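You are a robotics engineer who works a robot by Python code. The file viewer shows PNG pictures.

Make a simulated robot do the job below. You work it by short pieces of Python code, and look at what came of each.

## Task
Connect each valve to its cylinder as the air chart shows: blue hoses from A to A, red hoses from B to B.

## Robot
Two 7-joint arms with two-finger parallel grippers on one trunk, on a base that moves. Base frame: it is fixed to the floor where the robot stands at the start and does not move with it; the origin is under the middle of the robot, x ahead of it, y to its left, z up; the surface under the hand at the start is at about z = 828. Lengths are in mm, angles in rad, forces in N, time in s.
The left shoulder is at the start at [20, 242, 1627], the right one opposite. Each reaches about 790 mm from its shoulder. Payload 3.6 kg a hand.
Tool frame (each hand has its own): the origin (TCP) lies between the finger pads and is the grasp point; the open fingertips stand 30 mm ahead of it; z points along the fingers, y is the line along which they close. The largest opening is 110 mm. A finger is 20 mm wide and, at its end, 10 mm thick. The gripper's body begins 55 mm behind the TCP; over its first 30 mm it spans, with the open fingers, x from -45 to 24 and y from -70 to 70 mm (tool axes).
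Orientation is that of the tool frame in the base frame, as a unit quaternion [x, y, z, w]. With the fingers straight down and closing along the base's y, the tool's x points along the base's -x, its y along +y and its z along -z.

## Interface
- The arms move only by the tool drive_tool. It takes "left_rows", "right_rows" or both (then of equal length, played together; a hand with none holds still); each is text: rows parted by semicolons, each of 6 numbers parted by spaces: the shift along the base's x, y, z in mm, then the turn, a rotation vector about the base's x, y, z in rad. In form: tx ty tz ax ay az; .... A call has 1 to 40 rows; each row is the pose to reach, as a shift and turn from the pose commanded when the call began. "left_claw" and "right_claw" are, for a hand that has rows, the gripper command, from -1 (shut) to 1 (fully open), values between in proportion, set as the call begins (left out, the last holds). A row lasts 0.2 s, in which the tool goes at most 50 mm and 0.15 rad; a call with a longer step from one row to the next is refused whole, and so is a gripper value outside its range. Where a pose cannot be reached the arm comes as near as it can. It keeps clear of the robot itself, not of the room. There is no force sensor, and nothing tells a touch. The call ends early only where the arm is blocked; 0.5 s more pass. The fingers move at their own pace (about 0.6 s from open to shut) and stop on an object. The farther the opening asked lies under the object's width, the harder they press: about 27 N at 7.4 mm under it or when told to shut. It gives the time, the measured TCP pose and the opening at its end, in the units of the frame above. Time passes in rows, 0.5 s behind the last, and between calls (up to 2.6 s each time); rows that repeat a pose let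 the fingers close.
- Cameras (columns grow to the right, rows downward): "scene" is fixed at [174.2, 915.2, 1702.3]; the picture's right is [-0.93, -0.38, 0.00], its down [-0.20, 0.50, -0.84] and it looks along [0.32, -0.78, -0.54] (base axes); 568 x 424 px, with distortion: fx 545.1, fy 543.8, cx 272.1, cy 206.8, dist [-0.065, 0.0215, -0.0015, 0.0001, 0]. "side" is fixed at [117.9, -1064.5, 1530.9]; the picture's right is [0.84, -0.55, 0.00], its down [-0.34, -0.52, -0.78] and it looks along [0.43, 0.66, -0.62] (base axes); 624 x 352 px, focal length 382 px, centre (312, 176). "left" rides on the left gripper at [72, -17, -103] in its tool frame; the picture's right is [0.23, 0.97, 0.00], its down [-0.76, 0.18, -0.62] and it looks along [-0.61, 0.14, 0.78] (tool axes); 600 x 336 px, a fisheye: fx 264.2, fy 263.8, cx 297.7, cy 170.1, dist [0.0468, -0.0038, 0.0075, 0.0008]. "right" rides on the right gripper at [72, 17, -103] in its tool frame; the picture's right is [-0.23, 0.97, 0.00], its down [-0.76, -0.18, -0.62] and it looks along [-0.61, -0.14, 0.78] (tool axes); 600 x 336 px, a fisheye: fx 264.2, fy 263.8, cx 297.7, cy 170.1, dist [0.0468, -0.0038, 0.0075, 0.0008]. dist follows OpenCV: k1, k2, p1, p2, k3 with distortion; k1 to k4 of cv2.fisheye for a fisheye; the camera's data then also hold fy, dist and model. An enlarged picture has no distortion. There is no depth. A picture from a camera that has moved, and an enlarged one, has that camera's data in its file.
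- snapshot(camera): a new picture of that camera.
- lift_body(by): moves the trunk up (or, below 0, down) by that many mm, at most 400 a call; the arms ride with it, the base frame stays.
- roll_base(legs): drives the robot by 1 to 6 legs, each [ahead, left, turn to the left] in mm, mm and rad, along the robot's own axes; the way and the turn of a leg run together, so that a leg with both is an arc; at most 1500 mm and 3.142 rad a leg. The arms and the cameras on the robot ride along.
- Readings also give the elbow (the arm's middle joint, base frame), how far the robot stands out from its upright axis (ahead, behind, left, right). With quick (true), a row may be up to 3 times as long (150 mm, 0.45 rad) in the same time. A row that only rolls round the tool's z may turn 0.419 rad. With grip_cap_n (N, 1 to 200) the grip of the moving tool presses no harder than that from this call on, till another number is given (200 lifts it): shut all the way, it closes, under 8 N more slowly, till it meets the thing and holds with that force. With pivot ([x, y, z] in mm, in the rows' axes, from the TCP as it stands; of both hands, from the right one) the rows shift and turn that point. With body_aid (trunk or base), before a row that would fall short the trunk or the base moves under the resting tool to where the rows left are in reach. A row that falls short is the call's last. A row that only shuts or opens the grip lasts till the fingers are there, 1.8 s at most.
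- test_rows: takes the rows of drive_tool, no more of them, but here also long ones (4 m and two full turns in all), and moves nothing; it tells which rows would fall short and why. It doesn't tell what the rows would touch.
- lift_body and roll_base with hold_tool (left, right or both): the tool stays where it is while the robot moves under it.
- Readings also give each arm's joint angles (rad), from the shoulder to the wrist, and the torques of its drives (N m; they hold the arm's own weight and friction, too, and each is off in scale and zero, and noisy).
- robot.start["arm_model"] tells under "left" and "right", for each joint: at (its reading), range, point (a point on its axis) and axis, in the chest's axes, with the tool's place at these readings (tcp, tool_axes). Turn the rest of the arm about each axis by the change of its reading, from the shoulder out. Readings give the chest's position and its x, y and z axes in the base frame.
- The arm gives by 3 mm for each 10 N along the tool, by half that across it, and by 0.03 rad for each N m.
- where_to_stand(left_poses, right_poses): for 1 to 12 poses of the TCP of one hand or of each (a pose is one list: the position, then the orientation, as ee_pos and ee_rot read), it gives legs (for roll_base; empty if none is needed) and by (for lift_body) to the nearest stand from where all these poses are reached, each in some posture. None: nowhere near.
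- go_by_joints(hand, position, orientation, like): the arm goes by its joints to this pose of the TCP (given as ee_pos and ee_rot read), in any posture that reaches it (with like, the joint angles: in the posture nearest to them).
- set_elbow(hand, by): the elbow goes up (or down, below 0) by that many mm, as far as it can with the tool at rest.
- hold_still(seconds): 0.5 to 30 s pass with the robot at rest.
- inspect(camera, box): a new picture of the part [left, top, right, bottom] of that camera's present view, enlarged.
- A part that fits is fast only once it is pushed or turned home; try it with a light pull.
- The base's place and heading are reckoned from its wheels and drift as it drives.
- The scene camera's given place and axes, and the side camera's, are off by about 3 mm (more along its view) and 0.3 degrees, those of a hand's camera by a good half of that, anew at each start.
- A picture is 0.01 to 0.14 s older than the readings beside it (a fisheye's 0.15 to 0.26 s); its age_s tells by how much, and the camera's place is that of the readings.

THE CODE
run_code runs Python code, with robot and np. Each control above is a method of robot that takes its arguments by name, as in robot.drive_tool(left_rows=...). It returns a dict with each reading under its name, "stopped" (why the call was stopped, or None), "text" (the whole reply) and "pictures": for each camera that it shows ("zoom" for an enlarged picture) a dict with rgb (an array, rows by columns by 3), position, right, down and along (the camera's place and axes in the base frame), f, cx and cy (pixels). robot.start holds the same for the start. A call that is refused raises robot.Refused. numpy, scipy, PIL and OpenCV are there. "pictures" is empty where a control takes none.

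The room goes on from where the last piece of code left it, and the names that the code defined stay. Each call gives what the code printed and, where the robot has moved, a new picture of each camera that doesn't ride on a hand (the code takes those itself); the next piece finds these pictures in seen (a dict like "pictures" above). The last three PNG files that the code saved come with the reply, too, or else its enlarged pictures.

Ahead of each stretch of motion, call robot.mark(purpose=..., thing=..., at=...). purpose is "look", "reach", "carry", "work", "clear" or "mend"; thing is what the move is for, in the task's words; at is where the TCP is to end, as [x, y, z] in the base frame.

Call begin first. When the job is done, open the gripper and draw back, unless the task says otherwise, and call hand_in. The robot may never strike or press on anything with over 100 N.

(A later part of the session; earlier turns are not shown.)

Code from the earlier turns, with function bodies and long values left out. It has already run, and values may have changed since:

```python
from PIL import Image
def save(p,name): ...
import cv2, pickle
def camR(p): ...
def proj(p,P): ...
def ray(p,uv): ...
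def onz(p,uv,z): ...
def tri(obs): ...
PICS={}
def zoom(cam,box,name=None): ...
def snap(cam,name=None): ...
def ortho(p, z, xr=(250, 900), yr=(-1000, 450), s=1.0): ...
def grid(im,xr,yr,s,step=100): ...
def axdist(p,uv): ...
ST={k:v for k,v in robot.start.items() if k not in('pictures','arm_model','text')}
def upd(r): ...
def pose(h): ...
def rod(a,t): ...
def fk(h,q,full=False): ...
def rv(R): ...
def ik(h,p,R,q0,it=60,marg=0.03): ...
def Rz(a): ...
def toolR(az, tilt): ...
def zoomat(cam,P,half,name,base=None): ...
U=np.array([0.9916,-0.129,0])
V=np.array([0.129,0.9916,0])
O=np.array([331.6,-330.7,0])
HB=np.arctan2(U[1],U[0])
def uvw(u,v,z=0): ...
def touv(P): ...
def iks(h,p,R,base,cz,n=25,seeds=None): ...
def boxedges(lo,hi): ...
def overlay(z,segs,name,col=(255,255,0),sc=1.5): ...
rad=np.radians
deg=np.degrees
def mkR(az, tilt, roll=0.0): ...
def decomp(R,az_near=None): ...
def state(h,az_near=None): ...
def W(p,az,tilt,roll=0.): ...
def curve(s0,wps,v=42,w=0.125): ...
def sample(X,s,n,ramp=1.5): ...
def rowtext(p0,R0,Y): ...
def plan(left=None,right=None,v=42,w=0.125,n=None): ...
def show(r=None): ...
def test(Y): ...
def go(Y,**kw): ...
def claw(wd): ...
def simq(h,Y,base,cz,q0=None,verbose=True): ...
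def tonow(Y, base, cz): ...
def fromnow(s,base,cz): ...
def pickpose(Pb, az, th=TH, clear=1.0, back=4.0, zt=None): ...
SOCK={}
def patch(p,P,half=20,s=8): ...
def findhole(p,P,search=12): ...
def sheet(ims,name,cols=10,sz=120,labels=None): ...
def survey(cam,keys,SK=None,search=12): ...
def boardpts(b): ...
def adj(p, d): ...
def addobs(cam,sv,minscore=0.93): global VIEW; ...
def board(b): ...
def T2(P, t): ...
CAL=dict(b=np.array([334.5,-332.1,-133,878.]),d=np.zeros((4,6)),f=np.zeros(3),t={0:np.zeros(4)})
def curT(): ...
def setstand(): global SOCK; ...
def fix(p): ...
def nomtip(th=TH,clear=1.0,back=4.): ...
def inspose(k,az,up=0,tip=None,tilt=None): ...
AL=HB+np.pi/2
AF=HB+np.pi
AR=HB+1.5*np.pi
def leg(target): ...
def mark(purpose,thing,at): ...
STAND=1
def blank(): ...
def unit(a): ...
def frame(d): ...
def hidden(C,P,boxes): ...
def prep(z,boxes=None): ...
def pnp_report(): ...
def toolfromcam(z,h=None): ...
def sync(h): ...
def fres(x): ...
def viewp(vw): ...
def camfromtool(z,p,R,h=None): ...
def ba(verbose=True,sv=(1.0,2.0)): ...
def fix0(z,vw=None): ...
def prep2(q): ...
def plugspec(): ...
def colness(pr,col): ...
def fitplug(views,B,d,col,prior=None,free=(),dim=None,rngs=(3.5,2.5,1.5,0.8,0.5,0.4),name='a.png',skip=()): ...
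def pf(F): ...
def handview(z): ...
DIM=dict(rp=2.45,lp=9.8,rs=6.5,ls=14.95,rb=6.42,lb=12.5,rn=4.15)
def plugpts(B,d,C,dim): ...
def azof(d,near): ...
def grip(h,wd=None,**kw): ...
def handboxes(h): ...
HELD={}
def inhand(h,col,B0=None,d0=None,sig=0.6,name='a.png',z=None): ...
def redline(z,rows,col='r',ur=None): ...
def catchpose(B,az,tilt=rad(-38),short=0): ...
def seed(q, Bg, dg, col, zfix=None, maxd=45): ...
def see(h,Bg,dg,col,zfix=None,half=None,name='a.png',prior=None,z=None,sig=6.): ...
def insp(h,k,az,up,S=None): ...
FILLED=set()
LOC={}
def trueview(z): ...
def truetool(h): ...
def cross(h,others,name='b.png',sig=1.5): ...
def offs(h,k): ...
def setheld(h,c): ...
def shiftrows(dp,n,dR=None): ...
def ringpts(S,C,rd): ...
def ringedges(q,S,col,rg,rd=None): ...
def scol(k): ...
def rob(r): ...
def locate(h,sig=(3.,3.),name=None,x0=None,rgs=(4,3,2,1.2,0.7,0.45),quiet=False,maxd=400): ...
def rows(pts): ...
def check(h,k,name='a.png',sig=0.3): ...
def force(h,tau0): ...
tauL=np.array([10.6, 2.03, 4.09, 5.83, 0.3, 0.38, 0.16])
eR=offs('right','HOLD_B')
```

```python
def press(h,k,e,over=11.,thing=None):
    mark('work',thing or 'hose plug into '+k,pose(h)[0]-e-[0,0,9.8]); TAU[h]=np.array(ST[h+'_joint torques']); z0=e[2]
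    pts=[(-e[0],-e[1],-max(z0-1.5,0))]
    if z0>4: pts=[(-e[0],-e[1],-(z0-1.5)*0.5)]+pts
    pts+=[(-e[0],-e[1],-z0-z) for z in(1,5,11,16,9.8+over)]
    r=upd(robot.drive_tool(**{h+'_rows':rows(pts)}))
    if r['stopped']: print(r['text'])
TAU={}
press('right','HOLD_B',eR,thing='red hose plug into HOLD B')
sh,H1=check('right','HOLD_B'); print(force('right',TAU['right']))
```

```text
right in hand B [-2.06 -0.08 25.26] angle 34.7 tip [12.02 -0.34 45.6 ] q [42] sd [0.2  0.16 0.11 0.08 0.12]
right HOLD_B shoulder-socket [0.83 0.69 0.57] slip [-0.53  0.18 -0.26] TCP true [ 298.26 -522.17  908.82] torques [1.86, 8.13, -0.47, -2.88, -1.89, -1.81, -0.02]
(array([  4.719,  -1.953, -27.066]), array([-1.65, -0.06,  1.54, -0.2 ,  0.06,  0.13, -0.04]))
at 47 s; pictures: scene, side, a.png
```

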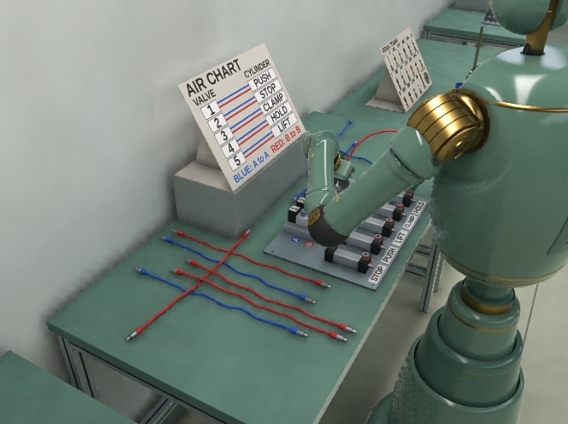

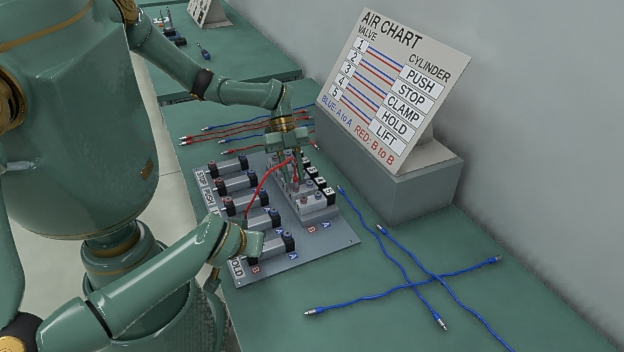

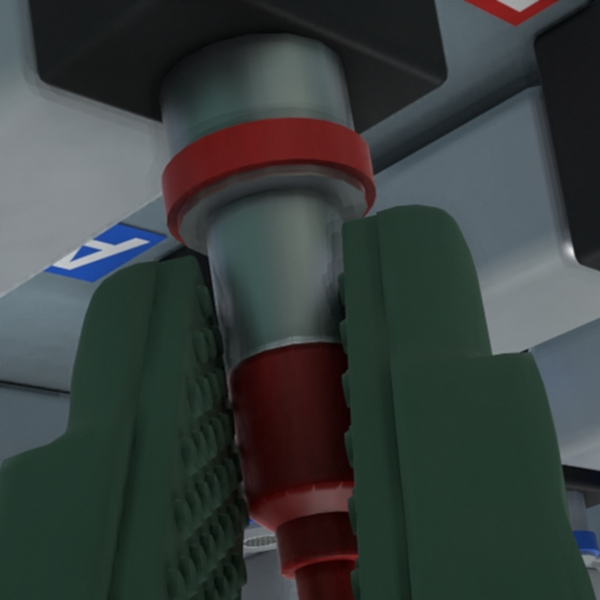

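```python
def gap(cam,k,name='a.png',q=None,loc=True):
    S=SOCK[k]
    if q is None:
        if cam in('left','right'):
            if loc: locate(cam,x0=LOC.get(cam),quiet=True)
            dist=np.linalg.norm(S-pose(cam)[0]); q=trueview(zoomat(cam,S+[0,0,12],48 if dist<120 else 30,None))
        else: q=prep(zoomat(cam,S+[0,0,12],{'scene':47,'side':52}[cam],None))
    pri=lambda b,d: np.r_[(b-S)[:2]/0.04,d[:2]/0.004]
    C=[fitplug([q],S+[0,0,DIM['ls']+g],[0,0,-1],scol(k),prior=pri,skip=('front','tip','sleeve','neck'),rngs=(3,2,1.2,0.8,0.5),name=None) for g in(0,4)]
    F=max(C,key=lambda F:F['qual'][0]); g=F['B'][2]-S[2]-DIM['ls']
    if name: Image.fromarray(F['ims'][0]).save(name)
    print(cam,k,'gap %.2f'%g,'q',F['qual'],'sd %.2f'%F['sd'][2]); return g,F
gap('right','HOLD_B')
r=upd(robot.drive_tool(right_rows=rows([(0,0,z) for z in(6,12,14.2)])))
g,F=gap('right','HOLD_B'); print(force('right',TAU['right'])); g2,F2=gap('left','HOLD_B'); g3,F3=gap('left','4B'); g4,F4=gap('side','4B')
Image.fromarray(np.hstack([f['ims'][0] for f in(F,F2,F4)])).save('a.png')
```

```text
right HOLD_B gap -0.44 q [19] sd 0.04
right HOLD_B gap -0.07 q [16] sd 0.04
(array([ 0.381, -0.943,  7.151]), array([ 0.75,  0.1 , -0.91,  0.56, -0.15, -0.05,  0.04]))
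left HOLD_B gap -0.27 q [20] sd 0.04
left 4B gap -0.59 q [17] sd 0.04
side 4B gap 1.27 q [22] sd 0.12
at 48 s; pictures: scene, side, a.png
```

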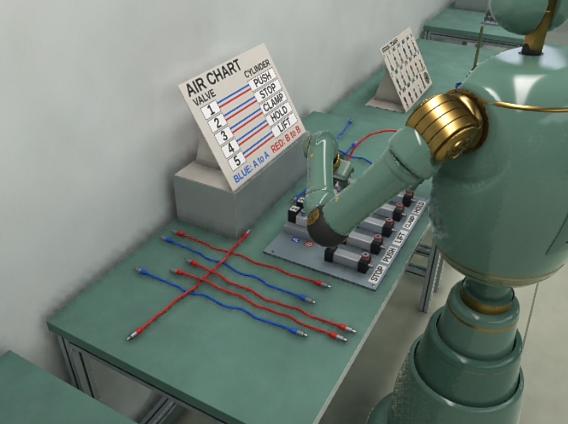

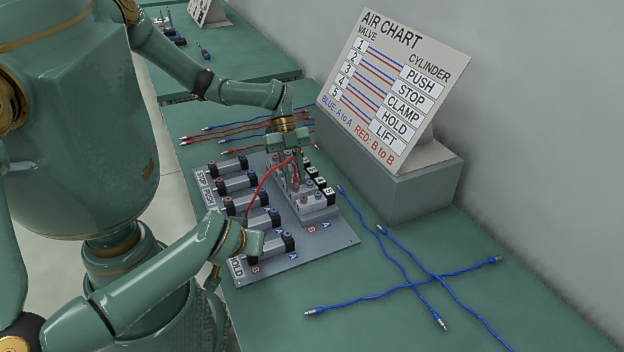

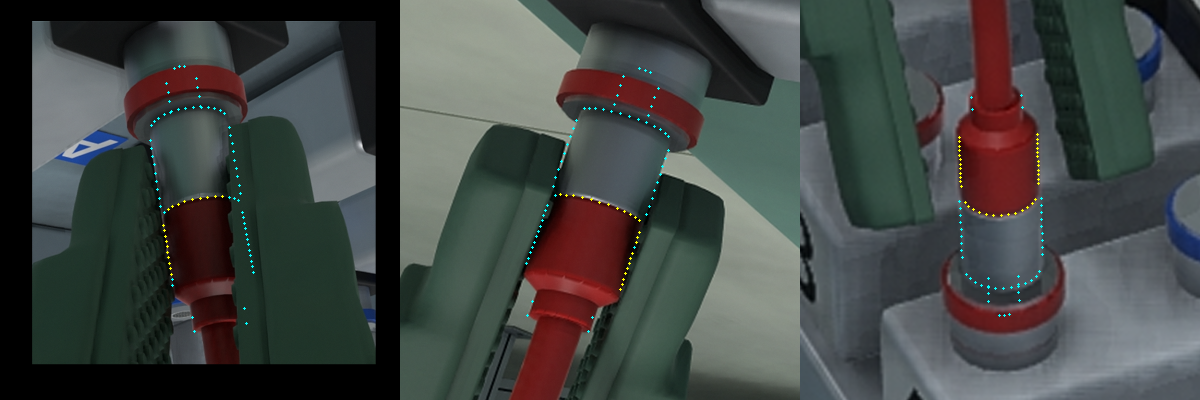

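```python
FILLED.add('HOLD_B')
def back(h,dist): s=state(h); return s+np.r_[-dist*pose(h)[1][:,2],0,0,0]
wl=W(uvw(150,70,1150),AL,rad(-36)); wr=W(uvw(-10,-300,1050),HB+rad(255),rad(-5))
mark('clear','red hose from valve 4 to HOLD',wr)
r=upd(robot.drive_tool(right_rows='0 0 -2 0 0 0',right_claw=claw(28))); del HELD['right']
def near(w,h):
    w=np.array(w,float); w[3]+=2*np.pi*np.round((state(h)[3]-w[3])/(2*np.pi)); return w
Y=plan(left=[back('left',70),near(wl,'left')],right=[back('right',70),near(wr,'right')]); print(test(Y)); go(Y); show()
z=zoom('side',[190,110,370,290],'a'); z=zoomat('scene',[620,-1030,826],47,'b'); z=zoom('scene',[270,110,440,290],'c')
```

```text
every row is in reach
left [ 490.2 -280.6 1147.9] uv [150.8  70.1] az/tilt/roll [ 82.8 -36.2   0.2] w 26.1 elbow [485.2, 85.6, 1164.0] q [ 0.81  0.96 -0.51  2.28  2.   -1.76  0.47]
right [ 283.3 -626.3 1049.2] uv [  -9.8 -299.3] az/tilt/roll [247.5  -4.9   0.3] w 28.0 elbow [6.8, -742.0, 1195.9] q [ 1.17  0.87 -1.14  2.    2.07 -2.06 -0.02]
t 51.1 stopped None base [54.8, -214.8, -0.587] chest [76.6, -232.9, 1289.1]
at 51 s; pictures: scene, side, a.png, b.png, c.png
```

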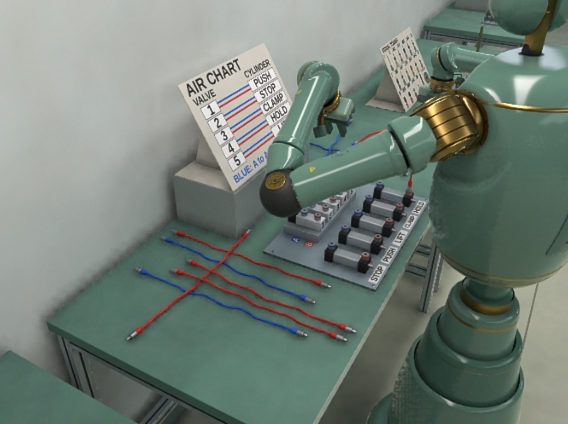

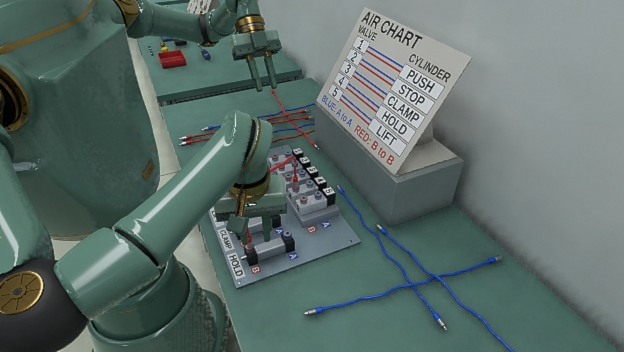

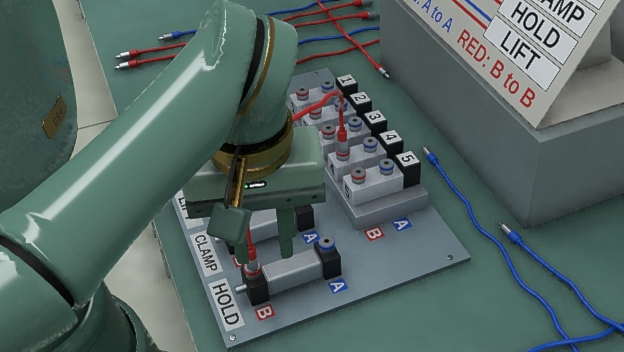

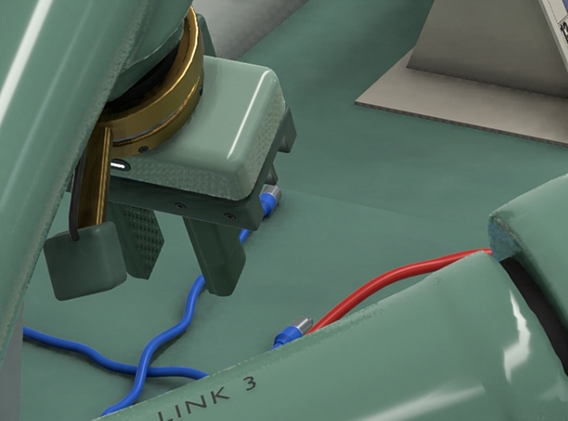

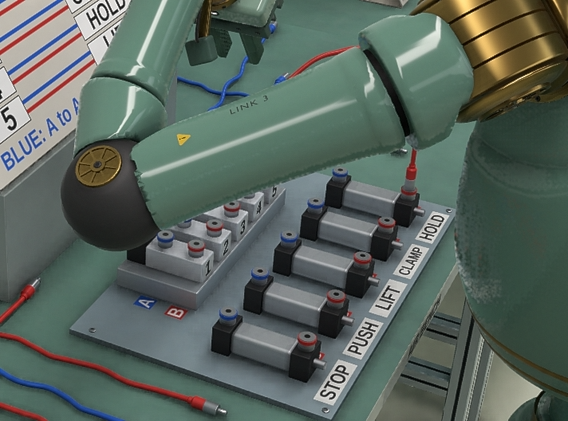

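```python
ZP=826.2
P5=onz(fix(PICS['b']),(270,197),ZP); P5b=onz(fix(PICS['b']),(246,236),ZP-3); print(P5,touv(P5),deg(azof(P5-P5b,0)-HB))
def chest(base,cz=None):
    b=ST['robot x, y, heading']; Rr=Rz(base[2]-b[2]); c=np.array(ST['chest position'])-[b[0],b[1],0]
    c=Rr@c+[base[0],base[1],0]
    if cz: c[2]=cz
    return c,Rr@np.array(ST['chest axes']).T
def simq(h,Y,base=None,cz=None,q0=None,verbose=4):
    base=ST['robot x, y, heading'] if base is None else base; c,Rb=chest(base,cz); q=np.array(ST[h+'_joint angles'] if q0 is None else q0); out=[]
    for y in Y:
        q,e=ik(h,Rb.T@(y[:3]-c),Rb.T@mkR(*y[3:]),q); el=Rb@fk(h,q,True)[2][3]+c; out.append((q,e,el))
    if verbose:
        for i in np.linspace(0,len(Y)-1,verbose+1).astype(int): print(' ',i,out[i][0].round(2),'err %.1f'%out[i][1],'elbow uvz',touv(out[i][2]).round())
        Q=np.array([o[0] for o in out]); print('  max err %.1f'%max(o[1] for o in out),'min elbow bend %.2f'%Q[:,3].min(),'max |j5,j6,j7|',np.abs(Q[:,4:]).max(0).round(2))
    return out
def stand(u,v,dh): return np.r_[uvw(u,v)[:2],HB+dh]
def A(d): return HB+rad(d)
def trypath(h,wl,base,n=39,tst=True,q0=None,s0=None):
    s0=fromnow(state(h),base,ST['chest position'][2]) if s0 is None else s0; X,s=curve(s0,wl); Y=sample(X,s,n); o=simq(h,Y,base,q0=q0)
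    if tst: print(' ',test({h:tonow(Y,base,ST['chest position'][2])}))
    return o
pk=pickpose(P5,A(270),zt=819)
SR=stand(-275,-330,0.3)
trypath('right',[pk+[0,0,30,0,0,0],pk,pk+[0,0,60,0,0,0],W(uvw(300,-540,1120),A(260),rad(5)),W(uvw(160,-440,1290),A(235),rad(-36))],SR)
SC=stand(-320,10,0)
print('centre stand')
def ins0(k,az,up): return inspose(k,az,up,tip=np.array([12,0,47.]),tilt=rad(-38))
trypath('right',[W(uvw(60,-130,1300),A(215),rad(-36)),ins0('CLAMP_A',A(180),100),ins0('CLAMP_A',A(180),-10)],SC)
trypath('left',[catchpose(uvw(145,-70,1010),A(90)),ins0('3A',A(75),50),ins0('3A',A(75),-10)],SC,tst=False)
blank()
```

```text
[  625.58  -1046.746   826.2  ] [ 383.88  -672.108  826.2  ] -82.75710583828801
  0 [ 1.18  0.87 -1.15  1.98  2.06 -2.08 -0.01] err 0.1 elbow uvz [ 103. -700. 1199.]
  9 [ 1.22  0.8  -1.35  1.37  1.71 -2.35  0.01] err 0.0 elbow uvz [ 114. -678. 1197.]
  19 [ 1.03  0.53 -0.88  0.83  1.07 -2.29 -0.32] err 0.0 elbow uvz [ 114. -609. 1141.]
  28 [ 1.22  0.92 -0.86  1.63  2.39 -2.63  0.57] err 0.0 elbow uvz [ 101. -715. 1221.]
  38 [ 1.34  1.08 -0.55  2.31  2.34 -2.05  1.2 ] err 0.2 elbow uvz [  76. -757. 1263.]
  max err 27.6 min elbow bend 0.22 max |j5,j6,j7| [2.46 2.83 1.2 ]
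  right hand would fall short: row 15, 16, 17 (row 15: the arm is stretched; short by 16.0 mm and 0.017 rad; another posture of the arm reaches the last pose; with body_aid the robot looks for a place from which the rows are in reach)
centre stand
  0 [ 1.18  0.87 -1.14  2.    2.09 -2.06  0.  ] err 0.1 elbow uvz [ -67. -455. 1201.]
  9 [ 1.58  0.96 -1.05  2.12  2.44 -1.94  0.58] err 0.0 elbow uvz [ -70. -474. 1289.]
  19 [ 1.86  0.89 -1.13  2.32  2.18 -1.82  1.45] err 0.0 elbow uvz [ -63. -460. 1347.]
  28 [ 1.66  0.63 -1.64  2.44  1.54 -1.99  2.38] err 0.0 elbow uvz [  -2. -394. 1290.]
  38 [ 1.21  0.51 -1.95  2.08  0.8  -1.74  2.42] err 0.1 elbow uvz [ -17. -363. 1158.]
  max err 0.1 min elbow bend 2.00 max |j5,j6,j7| [2.44 2.07 2.49]
  every row is in reach
  0 [ 0.81  0.95 -0.52  2.27  2.   -1.76  0.47] err 0.0 elbow uvz [-124.  494. 1161.]
  9 [ 0.9   0.6  -0.75  2.17  1.76 -1.82  0.58] err 0.0 elbow uvz [ -61.  409. 1122.]
  19 [ 0.89  0.24 -0.87  1.81  1.58 -1.75  0.28] err 0.0 elbow uvz [ -35.  303. 1091.]
  28 [ 0.94  0.14 -0.8   1.31  1.77 -1.76 -0.37] err 0.0 elbow uvz [ -22.  271. 1102.]
  38 [ 0.97  0.05 -0.74  0.82  1.76 -1.71 -0.89] err 0.1 elbow uvz [ -15.  245. 1109.]
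  max err 0.1 min elbow bend 0.82 max |j5,j6,j7| [2.   1.84 0.89]
at 51 s; pictures: scene, side, n.png
```

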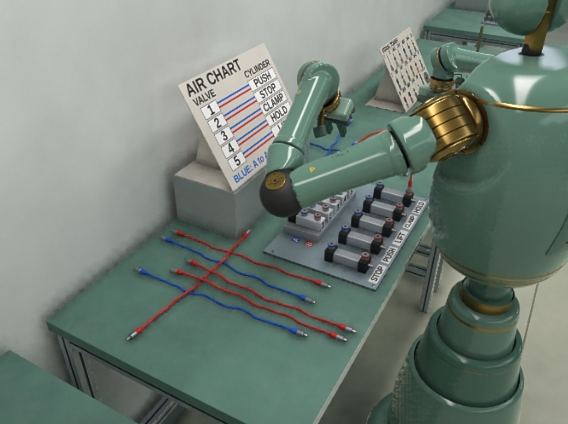

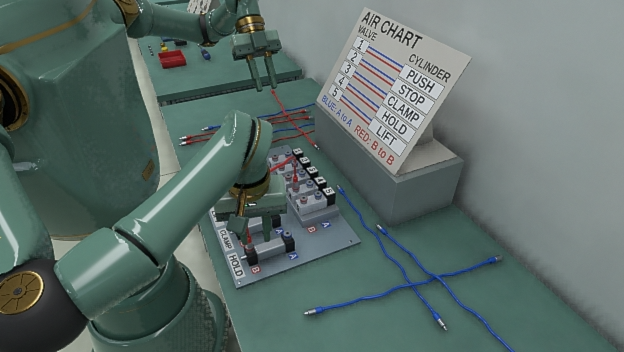

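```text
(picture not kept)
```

```python
SR=stand(-268,-325,0.55); pk=pickpose(P5,A(277),zt=819)
o=trypath('right',[pk+[0,0,30,0,0,0],pk,pk+[0,0,60,0,0,0],W(uvw(300,-540,1120),A(262),rad(5)),W(uvw(150,-440,1290),A(235),rad(-36))],SR,tst=False)
def drive(target):
    global STAND
    r=upd(robot.roll_base(legs=[leg(target)])); 
    if r['stopped']: print(r['text'])
    return r
if max(x[1] for x in o)<1 and min(x[0][3] for x in o)>0.45:
    mark('reach','blue hose for valve 3 and CLAMP, first plug',pk); drive(SR); show(); locate('left',name='a.png',sig=(8,8),rgs=(8,5,3,2,1.2,0.7,0.45),maxd=480); b=snap('right','b')
```

```text
0 [ 1.17  0.89 -1.15  2.    2.06 -2.07 -0.01] err 0.1 elbow uvz [ 189. -595. 1200.]
  9 [ 1.11  1.22 -1.31  1.8   1.77 -2.28  0.07] err 0.0 elbow uvz [ 151. -686. 1226.]
  19 [ 0.98  1.1  -1.34  1.3   1.45 -2.1  -0.11] err 0.0 elbow uvz [ 155. -664. 1191.]
  28 [ 1.27  1.47 -1.1   1.88  2.29 -2.18  0.28] err 0.0 elbow uvz [ 111. -740. 1280.]
  38 [ 1.65  1.69 -0.8   2.48  2.48 -1.77  1.03] err 5.2 elbow uvz [  51. -782. 1308.]
  max err 5.2 min elbow bend 0.94 max |j5,j6,j7| [2.48 2.29 1.03]
at 51 s; pictures: none, as the robot has not moved
```

```python
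mark('reach','blue hose for valve 3 and CLAMP, first plug',pk); drive(SR); show(); locate('left',name='a.png',sig=(8,8),rgs=(8,5,3,2,1.2,0.7,0.45),maxd=480); b=snap('right','b')
```

```text
left [ 304.1 -284.8 1148.4] uv [-33.2  42. ] az/tilt/roll [142.1 -36.3   0.2] w 26.1 elbow [-10.3, -102.4, 1162.5] q [ 0.81  0.96 -0.51  2.27  2.01 -1.76  0.47]
right [ 493.  -639.2 1048.6] uv [ 199.8 -285.1] az/tilt/roll [-53.5  -5.    0.3] w 28.0 elbow [451.4, -931.6, 1198.6] q [ 1.17  0.87 -1.14  2.    2.06 -2.06 -0.02]
t 54.1 stopped None base [29.0, -625.4, 0.444] chest [50.7, -613.3, 1289.4]
left rings {'1B': 21, '2B': 21, 'CLAMP_A': 22, '3B': 20, '4B': 21, '1A': 22, '2A': 20, '3A': 21, '5B': 20} corr [  4.9   4.    6.    2.6 -21.5   8. ] sd [0.31 0.22 0.11]
at 54 s; pictures: scene, side, a.png, b.png
```

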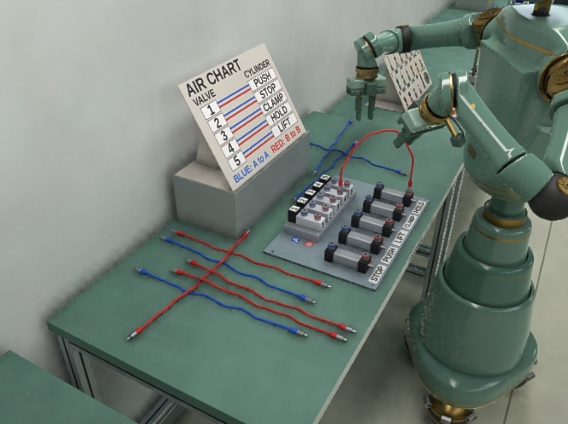

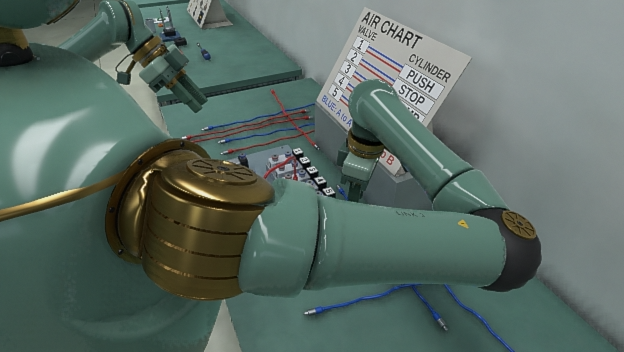

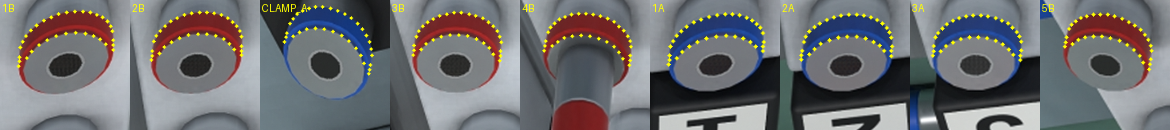

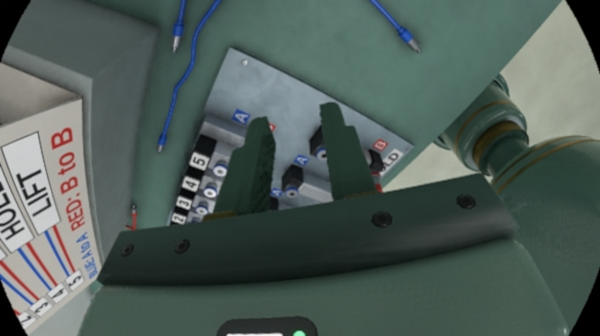

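```python
O0=np.array([331.6,-330.7,0])
def T2(P,t): return (np.asarray(P)-O0)@Rz(t[2]*1e-3).T+O0+np.array([t[0],t[1],t[3]])
def T2inv(P,t): return (np.asarray(P)-O0-np.array([t[0],t[1],t[3]]))@Rz(t[2]*1e-3)+O0
def setstand():
    global SOCK,O,U,V,HB,AL,AF,AR
    t=curT(); SOCK={k:T2(P,t) for k,P in board(CAL['b']).items()}; O=SOCK['LIFT_B']*[1,1,0]; HB=(CAL['b'][2]+t[2])*1e-3
    U=np.array([np.cos(HB),np.sin(HB),0]); V=np.array([-U[1],U[0],0]); AL=HB+np.pi/2; AF=HB+np.pi; AR=HB+1.5*np.pi
def redrift(hs):
    global STAND
    t=curT(); c=T2(O0+[110,0,885],t); ph=[]; cs=[]
    for h in hs:
        pt,Rt=truetool(h); p,R=pose(h); Rr=R@Rt.T; ph.append(rv(Rr)[2]); cs.append(p+Rr@(c-pt))
    ph=np.mean(ph); cn=np.mean(cs,0); yaw=t[2]+ph*1e3; tn=np.array([0,0,yaw,t[3]]); tn[:2]=(cn-T2(O0+[110,0,885],tn))[:2]
    STAND=max(CAL['t'])+1; CAL['t'][STAND]=tn; setstand(); print('stand',tn.round(1),'moved',(cn-c).round(1),round(ph*1e3,1))
    for h in('left','right'): LOC[h]=np.zeros(6)
P5true=T2inv(P5,curT())
redrift(['left']); locate('left',maxd=480); locate('right',maxd=480,rgs=(6,4,3,2,1.2,0.7,0.45)); 
P5=T2(P5true,curT()); pk=pickpose(P5,A(277),zt=819); print(touv(P5),touv(ST['robot x, y, heading']))
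Y=plan(right=[near(pk+[0,0,45,0,0,0],'right')]); print(len(Y['right']),test(Y)); o=simq('right',Y['right']); blank()
```

```text
stand [-6.5 -1.2 18.  -0.1] moved [-6.4  3.5 -1.7] 23.1
left rings {'1B': 21, '2B': 21, 'CLAMP_A': 22, '3B': 21, '4B': 19, '1A': 22, '2A': 21, '3A': 21, '5B': 20} corr [-0.1  1.2 -0.6 -1.  -0.7  0.8] sd [0.3  0.21 0.1 ]
right rings {'HOLD_A': 13, '4A': 17, 'CLAMP_A': 22, '3A': 19} corr [-1.8 -0.1 -1.8 -1.1  1.4  0.3] sd [0.36 0.3  0.19]
[ 385.291 -666.139  826.2  ] [-264.525 -324.671    0.444]
12 every row is in reach
  0 [ 1.15  0.9  -1.15  2.01  2.04 -2.06 -0.01] err 0.0 elbow uvz [ 188. -592. 1198.]
  2 [ 1.1   1.02 -1.18  2.02  1.92 -2.09  0.01] err 0.0 elbow uvz [ 174. -630. 1202.]
  5 [ 1.    1.14 -1.24  1.89  1.71 -2.1   0.01] err 0.0 elbow uvz [ 156. -664. 1203.]
  8 [ 0.92  1.13 -1.29  1.56  1.49 -2.07 -0.05] err 0.0 elbow uvz [ 151. -665. 1189.]
  11 [ 0.9   1.   -1.33  1.12  1.31 -1.96 -0.18] err 0.0 elbow uvz [ 156. -635. 1163.]
  max err 0.1 min elbow bend 1.12 max |j5,j6,j7| [2.04 2.11 0.18]
at 54 s; pictures: scene, side, n.png
```

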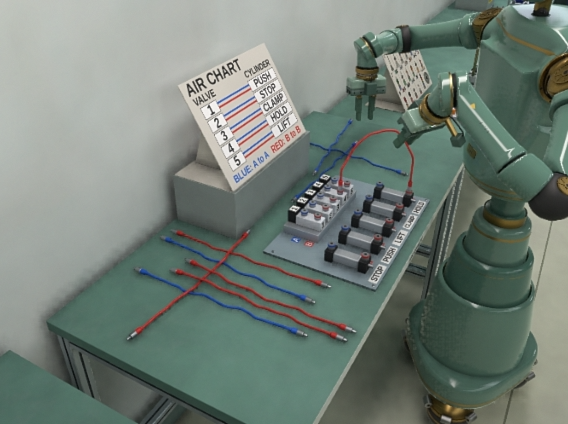

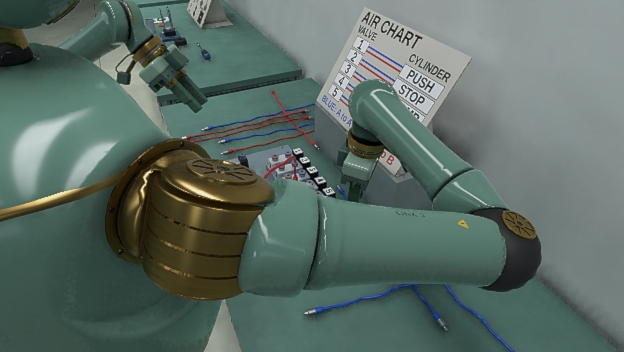

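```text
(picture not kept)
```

```python
def dirv(az): return np.array([np.cos(az),np.sin(az),0])
def seefixed(cam,P,az,col,name='b.png'):
    z=zoomat(cam,P,{'scene':47,'side':52}[cam],None); q=prep(z); s=seed(q,P,dirv(az),col,zfix=ZP)
    F=fitplug([q],s[0],s[1],col,prior=lambda b,d:np.array([(b[2]-ZP)/0.1,d[2]/0.01]),name=name); print(cam,touv(F['B']).round(1),'az',deg(azof(F['d'],az)-HB).round(1),F['qual']); return F
F=seefixed('scene',P5,A(277),'b')
pk=pickpose(F['B'],azof(F['d'],A(277)),zt=819)
go(plan(right=[near(pk+[0,0,30,0,0,0],'right')])); show()
F=see('right',F['B'],F['d'],'b',zfix=ZP,sig=2.5)
```

```text
scene [ 384.9 -658.7  826.2] az 278.0 [42]
left [ 304.4 -284.2 1149.5] uv [-29.9  45.7] az/tilt/roll [142.  -36.3   0.2] w 26.1 elbow [-10.3, -102.4, 1162.5] q [ 0.81  0.96 -0.51  2.27  2.01 -1.76  0.47]
right [  634.7 -1010.3   877.9] uv [ 381.1 -637.9] az/tilt/roll [-88.7  50.   -0.1] w 28.0 elbow [413.9, -974.7, 1154.5] q [ 0.88  0.97 -1.34  1.1   1.29 -1.93 -0.19]
t 56.9 stopped None base [28.8, -625.1, 0.444] chest [50.3, -612.8, 1288.6]
B [  636.14 -1031.75   824.21] d [ 0.019 -1.    -0.002] sd [0.05 0.17 0.43 0.13 0.18] q [69] {}
at 57 s; pictures: scene, side, b.png, a.png
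```

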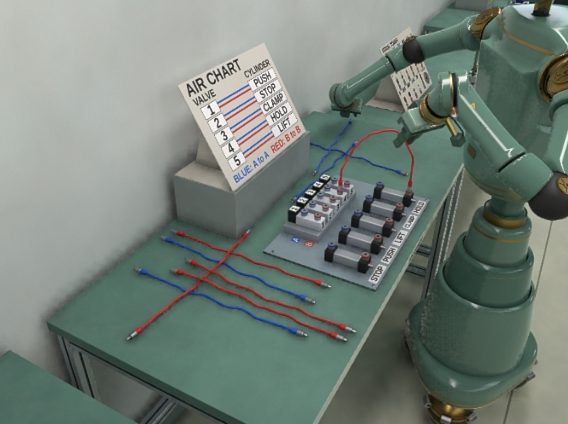

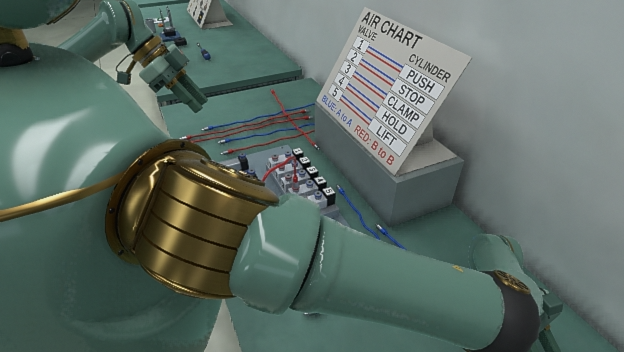

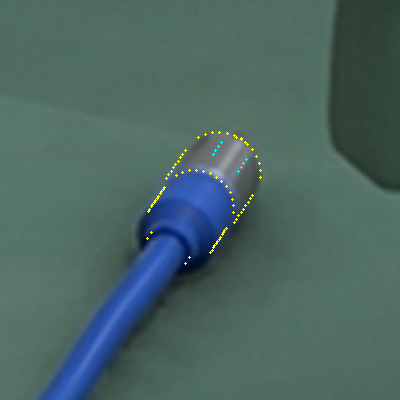

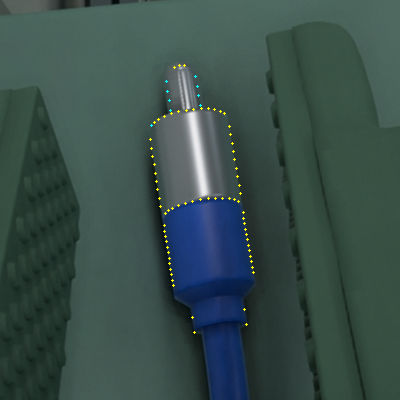

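```python
def pick(h,F,col,zt=None):
    if zt is None:
        zt=F['B'][2]-6.5+15*min(F['d'][2],0); zt=0.65*zt+0.35*819.5
    pk=pickpose(F['B'],azof(F['d'],state(h)[3]),zt=zt,back=3.5)
    go(plan(**{h:[pk]},n=3)); grip(h); p,R=pose(h); B0=R.T@(F['B']-p); d0=R.T@F['d']; print('expected',B0.round(2),'width',ST[h+'_grip_width']); B0[1]=0; d0[1]=0
    return inhand(h,col,B0,unit(d0),sig=1.5)
Y0={'left':0.0,'right':-0.2}
def inhand(h,col,B0=None,d0=None,sig=0.6,name='a.png',z=None,rngs=(2.5,1.6,1.2,0.8,0.5,0.4)):
    p,R=pose(h); B0=HELD[h]['B'] if B0 is None else B0; d0=HELD[h]['d'] if d0 is None else d0
    z=z or zoomat(h,p+R@(B0+3*d0),48,None); q=handview(z); w=unit(p+R@B0-q['position'])
    def pri(b,d):
        bt=R.T@(b-p); dt=R.T@d; return np.array([(bt[1]-Y0[h])/0.1,dt[1]/0.005,((b-p-R@B0)@w)/sig,(dt[0]*d0[2]-dt[2]*d0[0])/0.025])
    F=fitplug([q],p+R@B0,R@d0,col,prior=pri,rngs=rngs,name=name)
    HELD[h]=dict(B=R.T@(F['B']-p),d=R.T@F['d'],z=z,col=col); H=HELD[h]; H['tip']=H['B']+H['d']*(DIM['ls']+DIM['lp'])
    print(h,'in hand B',H['B'].round(2),'angle',deg(np.arctan2(H['d'][0],H['d'][2])).round(1),'tip',H['tip'].round(2),'q',F['qual'],'sd',F['sd'].round(2)); return F
F=pick('right',F,'b'); s=state('right')
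Y=plan(right=[s+[0,5,55,0,0,0],near(W(uvw(330,-560,1090),A(268),rad(10)),'right'),near(W(uvw(270,-470,1240),A(255),rad(-22)),'right'),near(W(uvw(215,-400,1310),A(240),rad(-38)),'right')],v=36); print(len(Y['right']),test(Y)); o=simq('right',Y['right'])
```

```text
expected [-5.04  0.77 29.46] width 12.0
right in hand B [-3.26 -0.22 29.76] angle 40.5 tip [12.81 -0.25 48.58] q [31] sd [0.08 0.26 0.55 0.11 0.15]
18 every row is in reach
  0 [ 0.87  0.92 -1.35  1.    1.24 -1.85 -0.23] err 0.0 elbow uvz [ 156. -615. 1144.]
  4 [ 1.01  1.22 -1.2   1.5   1.7  -2.22 -0.02] err 0.0 elbow uvz [ 148. -682. 1217.]
  8 [ 1.15  1.43 -1.05  1.75  2.17 -2.17  0.07] err 0.0 elbow uvz [ 120. -726. 1268.]
  12 [ 1.32  1.54 -0.89  1.93  2.48 -2.04  0.3 ] err 0.0 elbow uvz [  97. -747. 1295.]
  17 [ 1.5   1.49 -0.73  2.26  2.36 -1.79  0.92] err 0.0 elbow uvz [ 106. -739. 1303.]
  max err 0.1 min elbow bend 1.00 max |j5,j6,j7| [2.5  2.23 0.92]
at 59 s; pictures: scene, side, a.png
```

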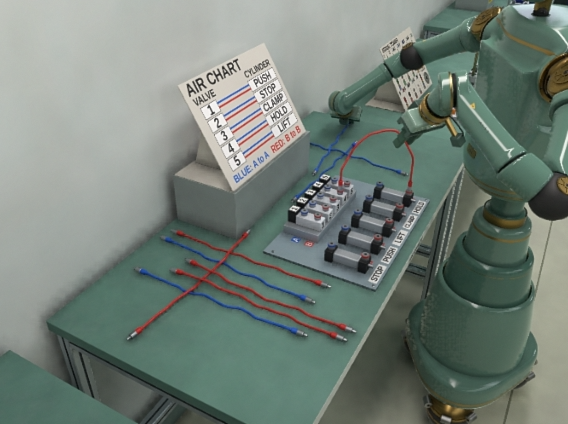

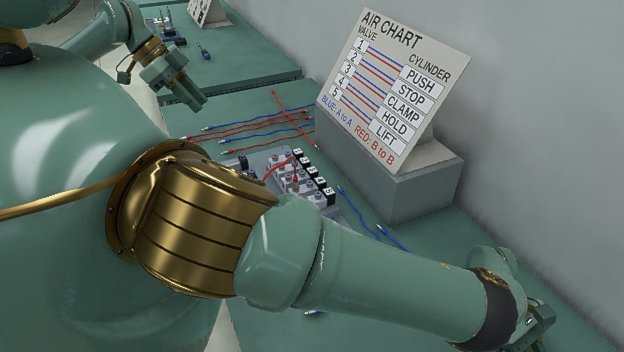

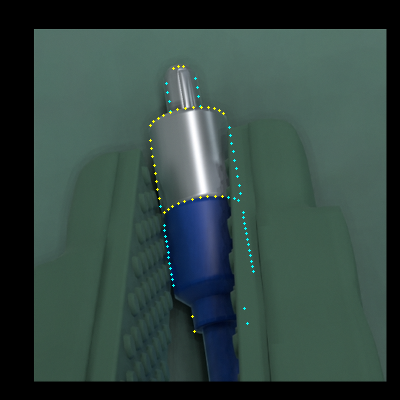

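```python
mark('carry','blue hose for valve 3 and CLAMP',insp('right','CLAMP_A',A(180),-10))
Y=plan(right=[s+[0,5,55,0,0,0],near(W(uvw(330,-560,1090),A(270),rad(10)),'right'),near(W(uvw(270,-470,1250),A(262),rad(-22)),'right'),near(W(uvw(190,-360,1385),A(254),rad(-38)),'right'),near(W(uvw(95,-175,1420),A(245),rad(-39)),'right')],v=36)
t=test(Y); print(len(Y['right']),t); o=simq('right',Y['right'])
if t.startswith('every'): go(Y); show()
blank()
```

```text
27 every row is in reach
  0 [ 0.87  0.92 -1.35  1.    1.24 -1.85 -0.24] err 0.0 elbow uvz [ 156. -615. 1144.]
  6 [ 1.07  1.33 -1.13  1.64  1.92 -2.2  -0.  ] err 0.0 elbow uvz [ 135. -706. 1244.]
  13 [ 1.36  1.53 -0.86  1.92  2.56 -2.05  0.26] err 0.0 elbow uvz [  99. -746. 1296.]
  19 [ 1.75  1.21 -0.75  2.06  2.65 -2.1   0.99] err 0.0 elbow uvz [ 159. -677. 1323.]
  26 [ 2.08  0.54 -1.05  1.96  2.37 -2.07  1.64] err 0.0 elbow uvz [ 184. -490. 1420.]
  max err 0.0 min elbow bend 1.00 max |j5,j6,j7| [2.67 2.22 1.64]
left [ 304.4 -284.2 1149.5] uv [-29.9  45.7] az/tilt/roll [142.  -36.3   0.3] w 26.1 elbow [-14.7, -102.3, 1162.8] q [ 0.79  0.96 -0.51  2.27  2.   -1.75  0.46]
right [ 403.6 -517.1 1419.5] uv [  95.3 -174.3] az/tilt/roll [238.3 -39.    0.1] w 12.0 elbow [453.9, -843.7, 1429.0] q [ 2.09  0.55 -1.09  1.97  2.35 -2.03  1.62]
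t 64.9 stopped None base [28.8, -625.1, 0.444] chest [50.9, -614.5, 1292.9]
at 65 s; pictures: scene, side, n.png
```

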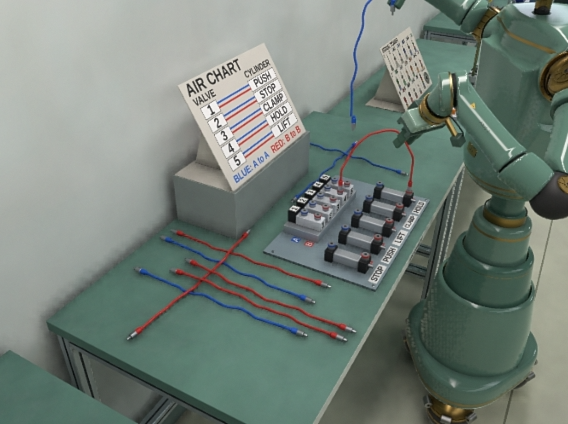

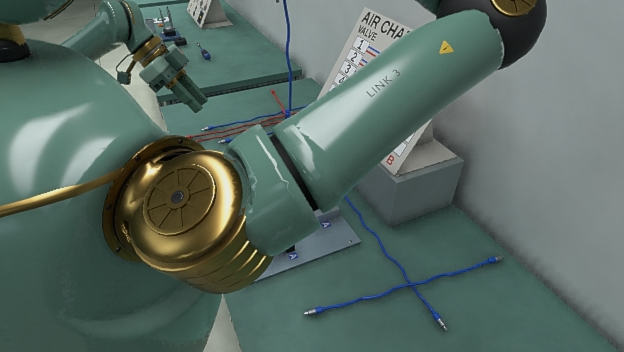

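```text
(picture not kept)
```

```python
SC=stand(-315,10,0); drive(SC); show(); locate('left',sig=(10,12),rgs=(12,8,5,3,2,1.2,0.7,0.45),maxd=480,name='a.png'); b=snap('left','b')
```

```text
left [ 433.  -146.2 1148.2] uv [ 82.2 197.5] az/tilt/roll [109.6 -36.4   0.2] w 26.1 elbow [260.9, 179.6, 1164.4] q [ 0.79  0.96 -0.51  2.27  2.   -1.75  0.46]
right [ 392.  -394.4 1418.7] uv [ 69.7 -53.8] az/tilt/roll [206. -39.  -0.] w 12.0 elbow [257.9, -697.2, 1425.4] q [ 2.09  0.55 -1.09  1.97  2.35 -2.03  1.62]
t 71.3 stopped None base [16.9, -283.8, -0.118] chest [40.2, -286.9, 1293.0]
left rings {'1B': 21, '1A': 21, '2B': 21, '2A': 21, 'LIFT_A': 23, '3B': 20, '3A': 21, '4B': 21} corr [-4.7  0.3 -2.5 -1.3  9.8 -3.6] sd [0.25 0.19 0.09]
at 72 s; pictures: scene, side, a.png, b.png
```

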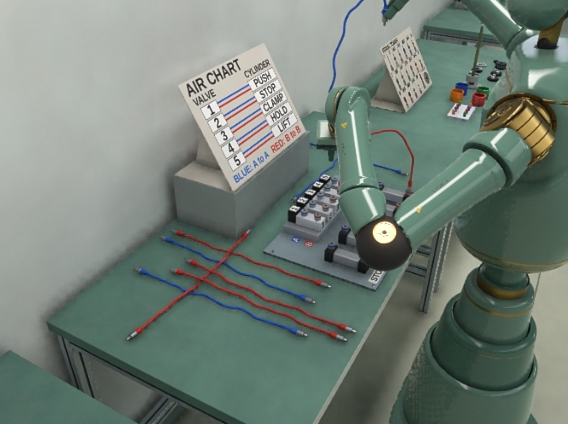

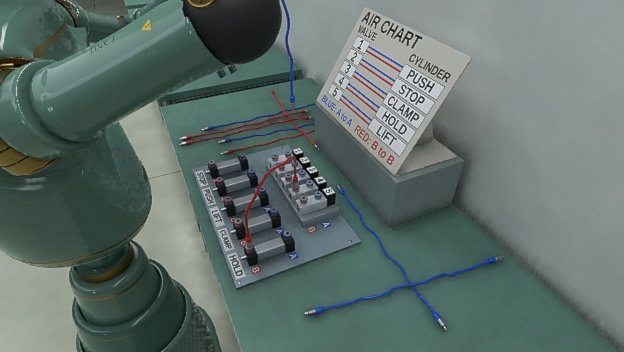

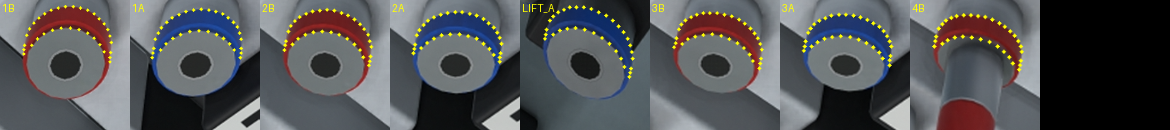

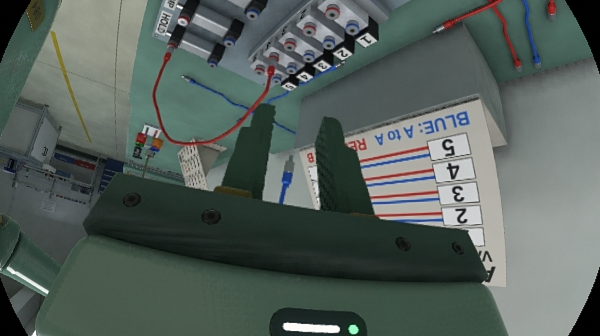

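```python
redrift(['left'])
def tailguess(h):
    s=state(h); p,R=pose(h); return p+R@HELD[h]['B']-105*dirv(s[3])+[0,0,-291]
def findtail(Bg,col,camsl,name='a.png'):
    obs=[];ims=[]
    for c in camsl:
        b=snap(c); dist=np.linalg.norm(Bg-b['position']); z=zoomat(c,Bg,max(70*b['f']/dist,{'scene':47,'side':52}.get(c,30)),None,b); q=prep(z) if c in('scene','side') else handview(z)
        s=seed(q,Bg,[0,0,-1.],col,maxd=75); im=np.asarray(z['rgb']).astype(np.uint8).copy()
        if s is not None:
            uv=proj(q,s[0])[0]; obs.append((q,uv)); cv2.circle(im,tuple(np.round(uv).astype(int).tolist()),8,(255,255,0),2)
        ims.append(cv2.resize(im,(int(im.shape[1]*300/im.shape[0]),300),interpolation=cv2.INTER_AREA))
    Image.fromarray(np.hstack(ims)).save(name)
    if len(obs)>=2:
        P,rs=tri(obs); print('tail',touv(P).round(1),'guess',touv(Bg).round(),'res',rs.round(1)); return P
    print('views',len(obs),'guess',touv(Bg).round()); return None
for i in range(2): Bt=findtail(tailguess('right'),'b',['left','side'])
```

```text
stand [-4.2 -0.3  7.6 -0.1] moved [ 2.3 -0.3 -1.7] -10.5
tail [ 193.8   16.8 1103.2] guess [ 174.   15. 1107.] res [0.1 0.1]
tail [ 193.8   16.9 1103.1] guess [ 174.   15. 1107.] res [0.1 0.1]
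at 72 s; pictures: a.png
```

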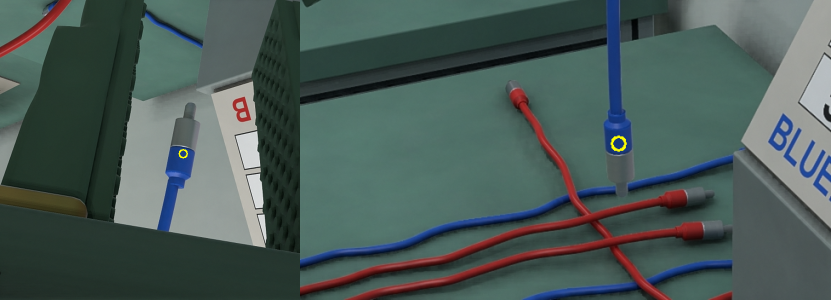

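```python
def fittail(Bt,col,camsl,name='b.png'):
    vs=[]
    for c in camsl:
        b=snap(c); dist=np.linalg.norm(Bt-b['position']); z=zoomat(c,Bt,max(40*b['f']/dist,{'scene':47,'side':52}.get(c,28)),None,b); vs.append(prep(z) if c in('scene','side') else handview(z))
    B0=Bt.copy()
    # each view alone first, as the cameras' places differ by a few mm
    obs=[];ds=[]
    for q in vs:
        s=seed(q,B0,[0,0,-1.],col); w=unit(B0-q['position']); r0=(B0-q['position'])@w
        F=fitplug([q],s[0],s[1],col,prior=lambda b,d:np.array([((b-q['position'])@w-r0)/2,(d-s[1])@w/0.08]),name=None); obs.append((q,proj(q,F['B'])[0])); ds.append((F,q))
    P,rs=tri(obs); N=np.array([unit(np.cross(F['B']-q['position'],F['d'])) for F,q in ds]); M=N.T@N+0.3*sum(np.eye(3)-np.outer(F['d'],F['d']) for F,q in ds)/len(ds); d=np.linalg.eigh(M)[1][:,0]; d*=-np.sign(d[2])
    Image.fromarray(np.hstack([F['ims'][0] for F,q in ds])).save(name); print('tail',touv(P).round(1),d,rs.round(1),[F['qual'][0] for F,q in ds]); return P,d
Bt,dt=fittail(Bt,'b',['left','side'])
def catch_go(h,Bt,dt,az,via=(),short=45,thing='',wd=34):
    lean=np.arctan2(dt@dirv(az),-dt[2]); tilt=rad(-38)+lean; cp=near(catchpose(Bt,az,tilt),h); mark('reach',thing,cp)
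    Y=plan(**{h:[near(v,h) for v in via]+[near(catchpose(Bt+[0,0,5],az,tilt,short=short),h),cp]},v=38); t=test(Y)
    if not t.startswith('every'): print(t); return False
    go(Y,**{h+'_claw':claw(wd)}); return True
def catch_see(h,Bt,dt,col):
    F=see(h,Bt,dt,col,sig=2.5,name='b.png'); p,R=pose(h); B0=R.T@(F['B']-p); d0=R.T@F['d']; print('before closing',B0.round(2),d0,deg(np.arctan2(d0[0],d0[2])).round(1)); return F,B0,d0
def gripok(B0,d0):
    n=np.array([d0[2],0,-d0[0]]); corner=np.array([10,0,30.]); rear=np.array([-10,0,30.])
    sh=15-(corner-B0)@d0; dep=(B0-rear)@n; print('front corner over shoulder %.1f, axis inside the pad %.1f'%(sh,dep)); return 2.0<sh<9 and 5<dep<14 and abs(B0[1])<7
def catch_close(h,B0,d0,col):
    grip(h); B0=B0*[1,0,1]; print('width',ST[h+'_grip_width']); return inhand(h,col,B0,unit(d0*[1,0,1]),sig=1.2)
if catch_go('left',Bt,dt,A(88),thing='blue hose for valve 3 and CLAMP, second plug'):
    F,B0,d0=catch_see('left',Bt,dt,'b')
    if F['qual'][0]>40 and gripok(B0,d0): catch_close('left',B0,d0,'b')
    show()
```

```text
tail [ 193.6   16.  1101.1] [ 0.043 -0.018 -0.999] [0.1 0.1] [59, 50]
B [ 521.88 -344.47 1100.39] d [ 0.037  0.011 -0.999] sd [0.03 0.39 0.19 0.07 0.17] q [69] {}
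before closing [-2.8  -1.84 28.08] [0.636 0.033 0.771] 39.5
front corner over shoulder 5.3, axis inside the pad 6.8
width 11.9
left in hand B [-2.64  0.   28.45] angle 39.5 tip [13.09 -0.24 47.55] q [25] sd [0.06 0.59 0.29 0.09 0.18]
left [ 527.3 -325.4 1120.1] uv [193.8  31.1] az/tilt/roll [ 80.8 -38.6  -0.1] w 11.9 elbow [367.3, -15.0, 1151.6] q [ 1.09  0.28 -0.75  1.47  1.98 -1.9  -0.09]
right [ 391.8 -394.9 1418.1] uv [ 68.  -54.7] az/tilt/roll [206.  -39.1   0. ] w 12.0 elbow [257.0, -700.6, 1425.9] q [ 2.09  0.55 -1.09  1.97  2.34 -2.02  1.62]
t 74.4 stopped None base [16.8, -284.0, -0.118] chest [41.0, -287.2, 1292.8]
at 74 s; pictures: scene, side, b.png, a.png
```

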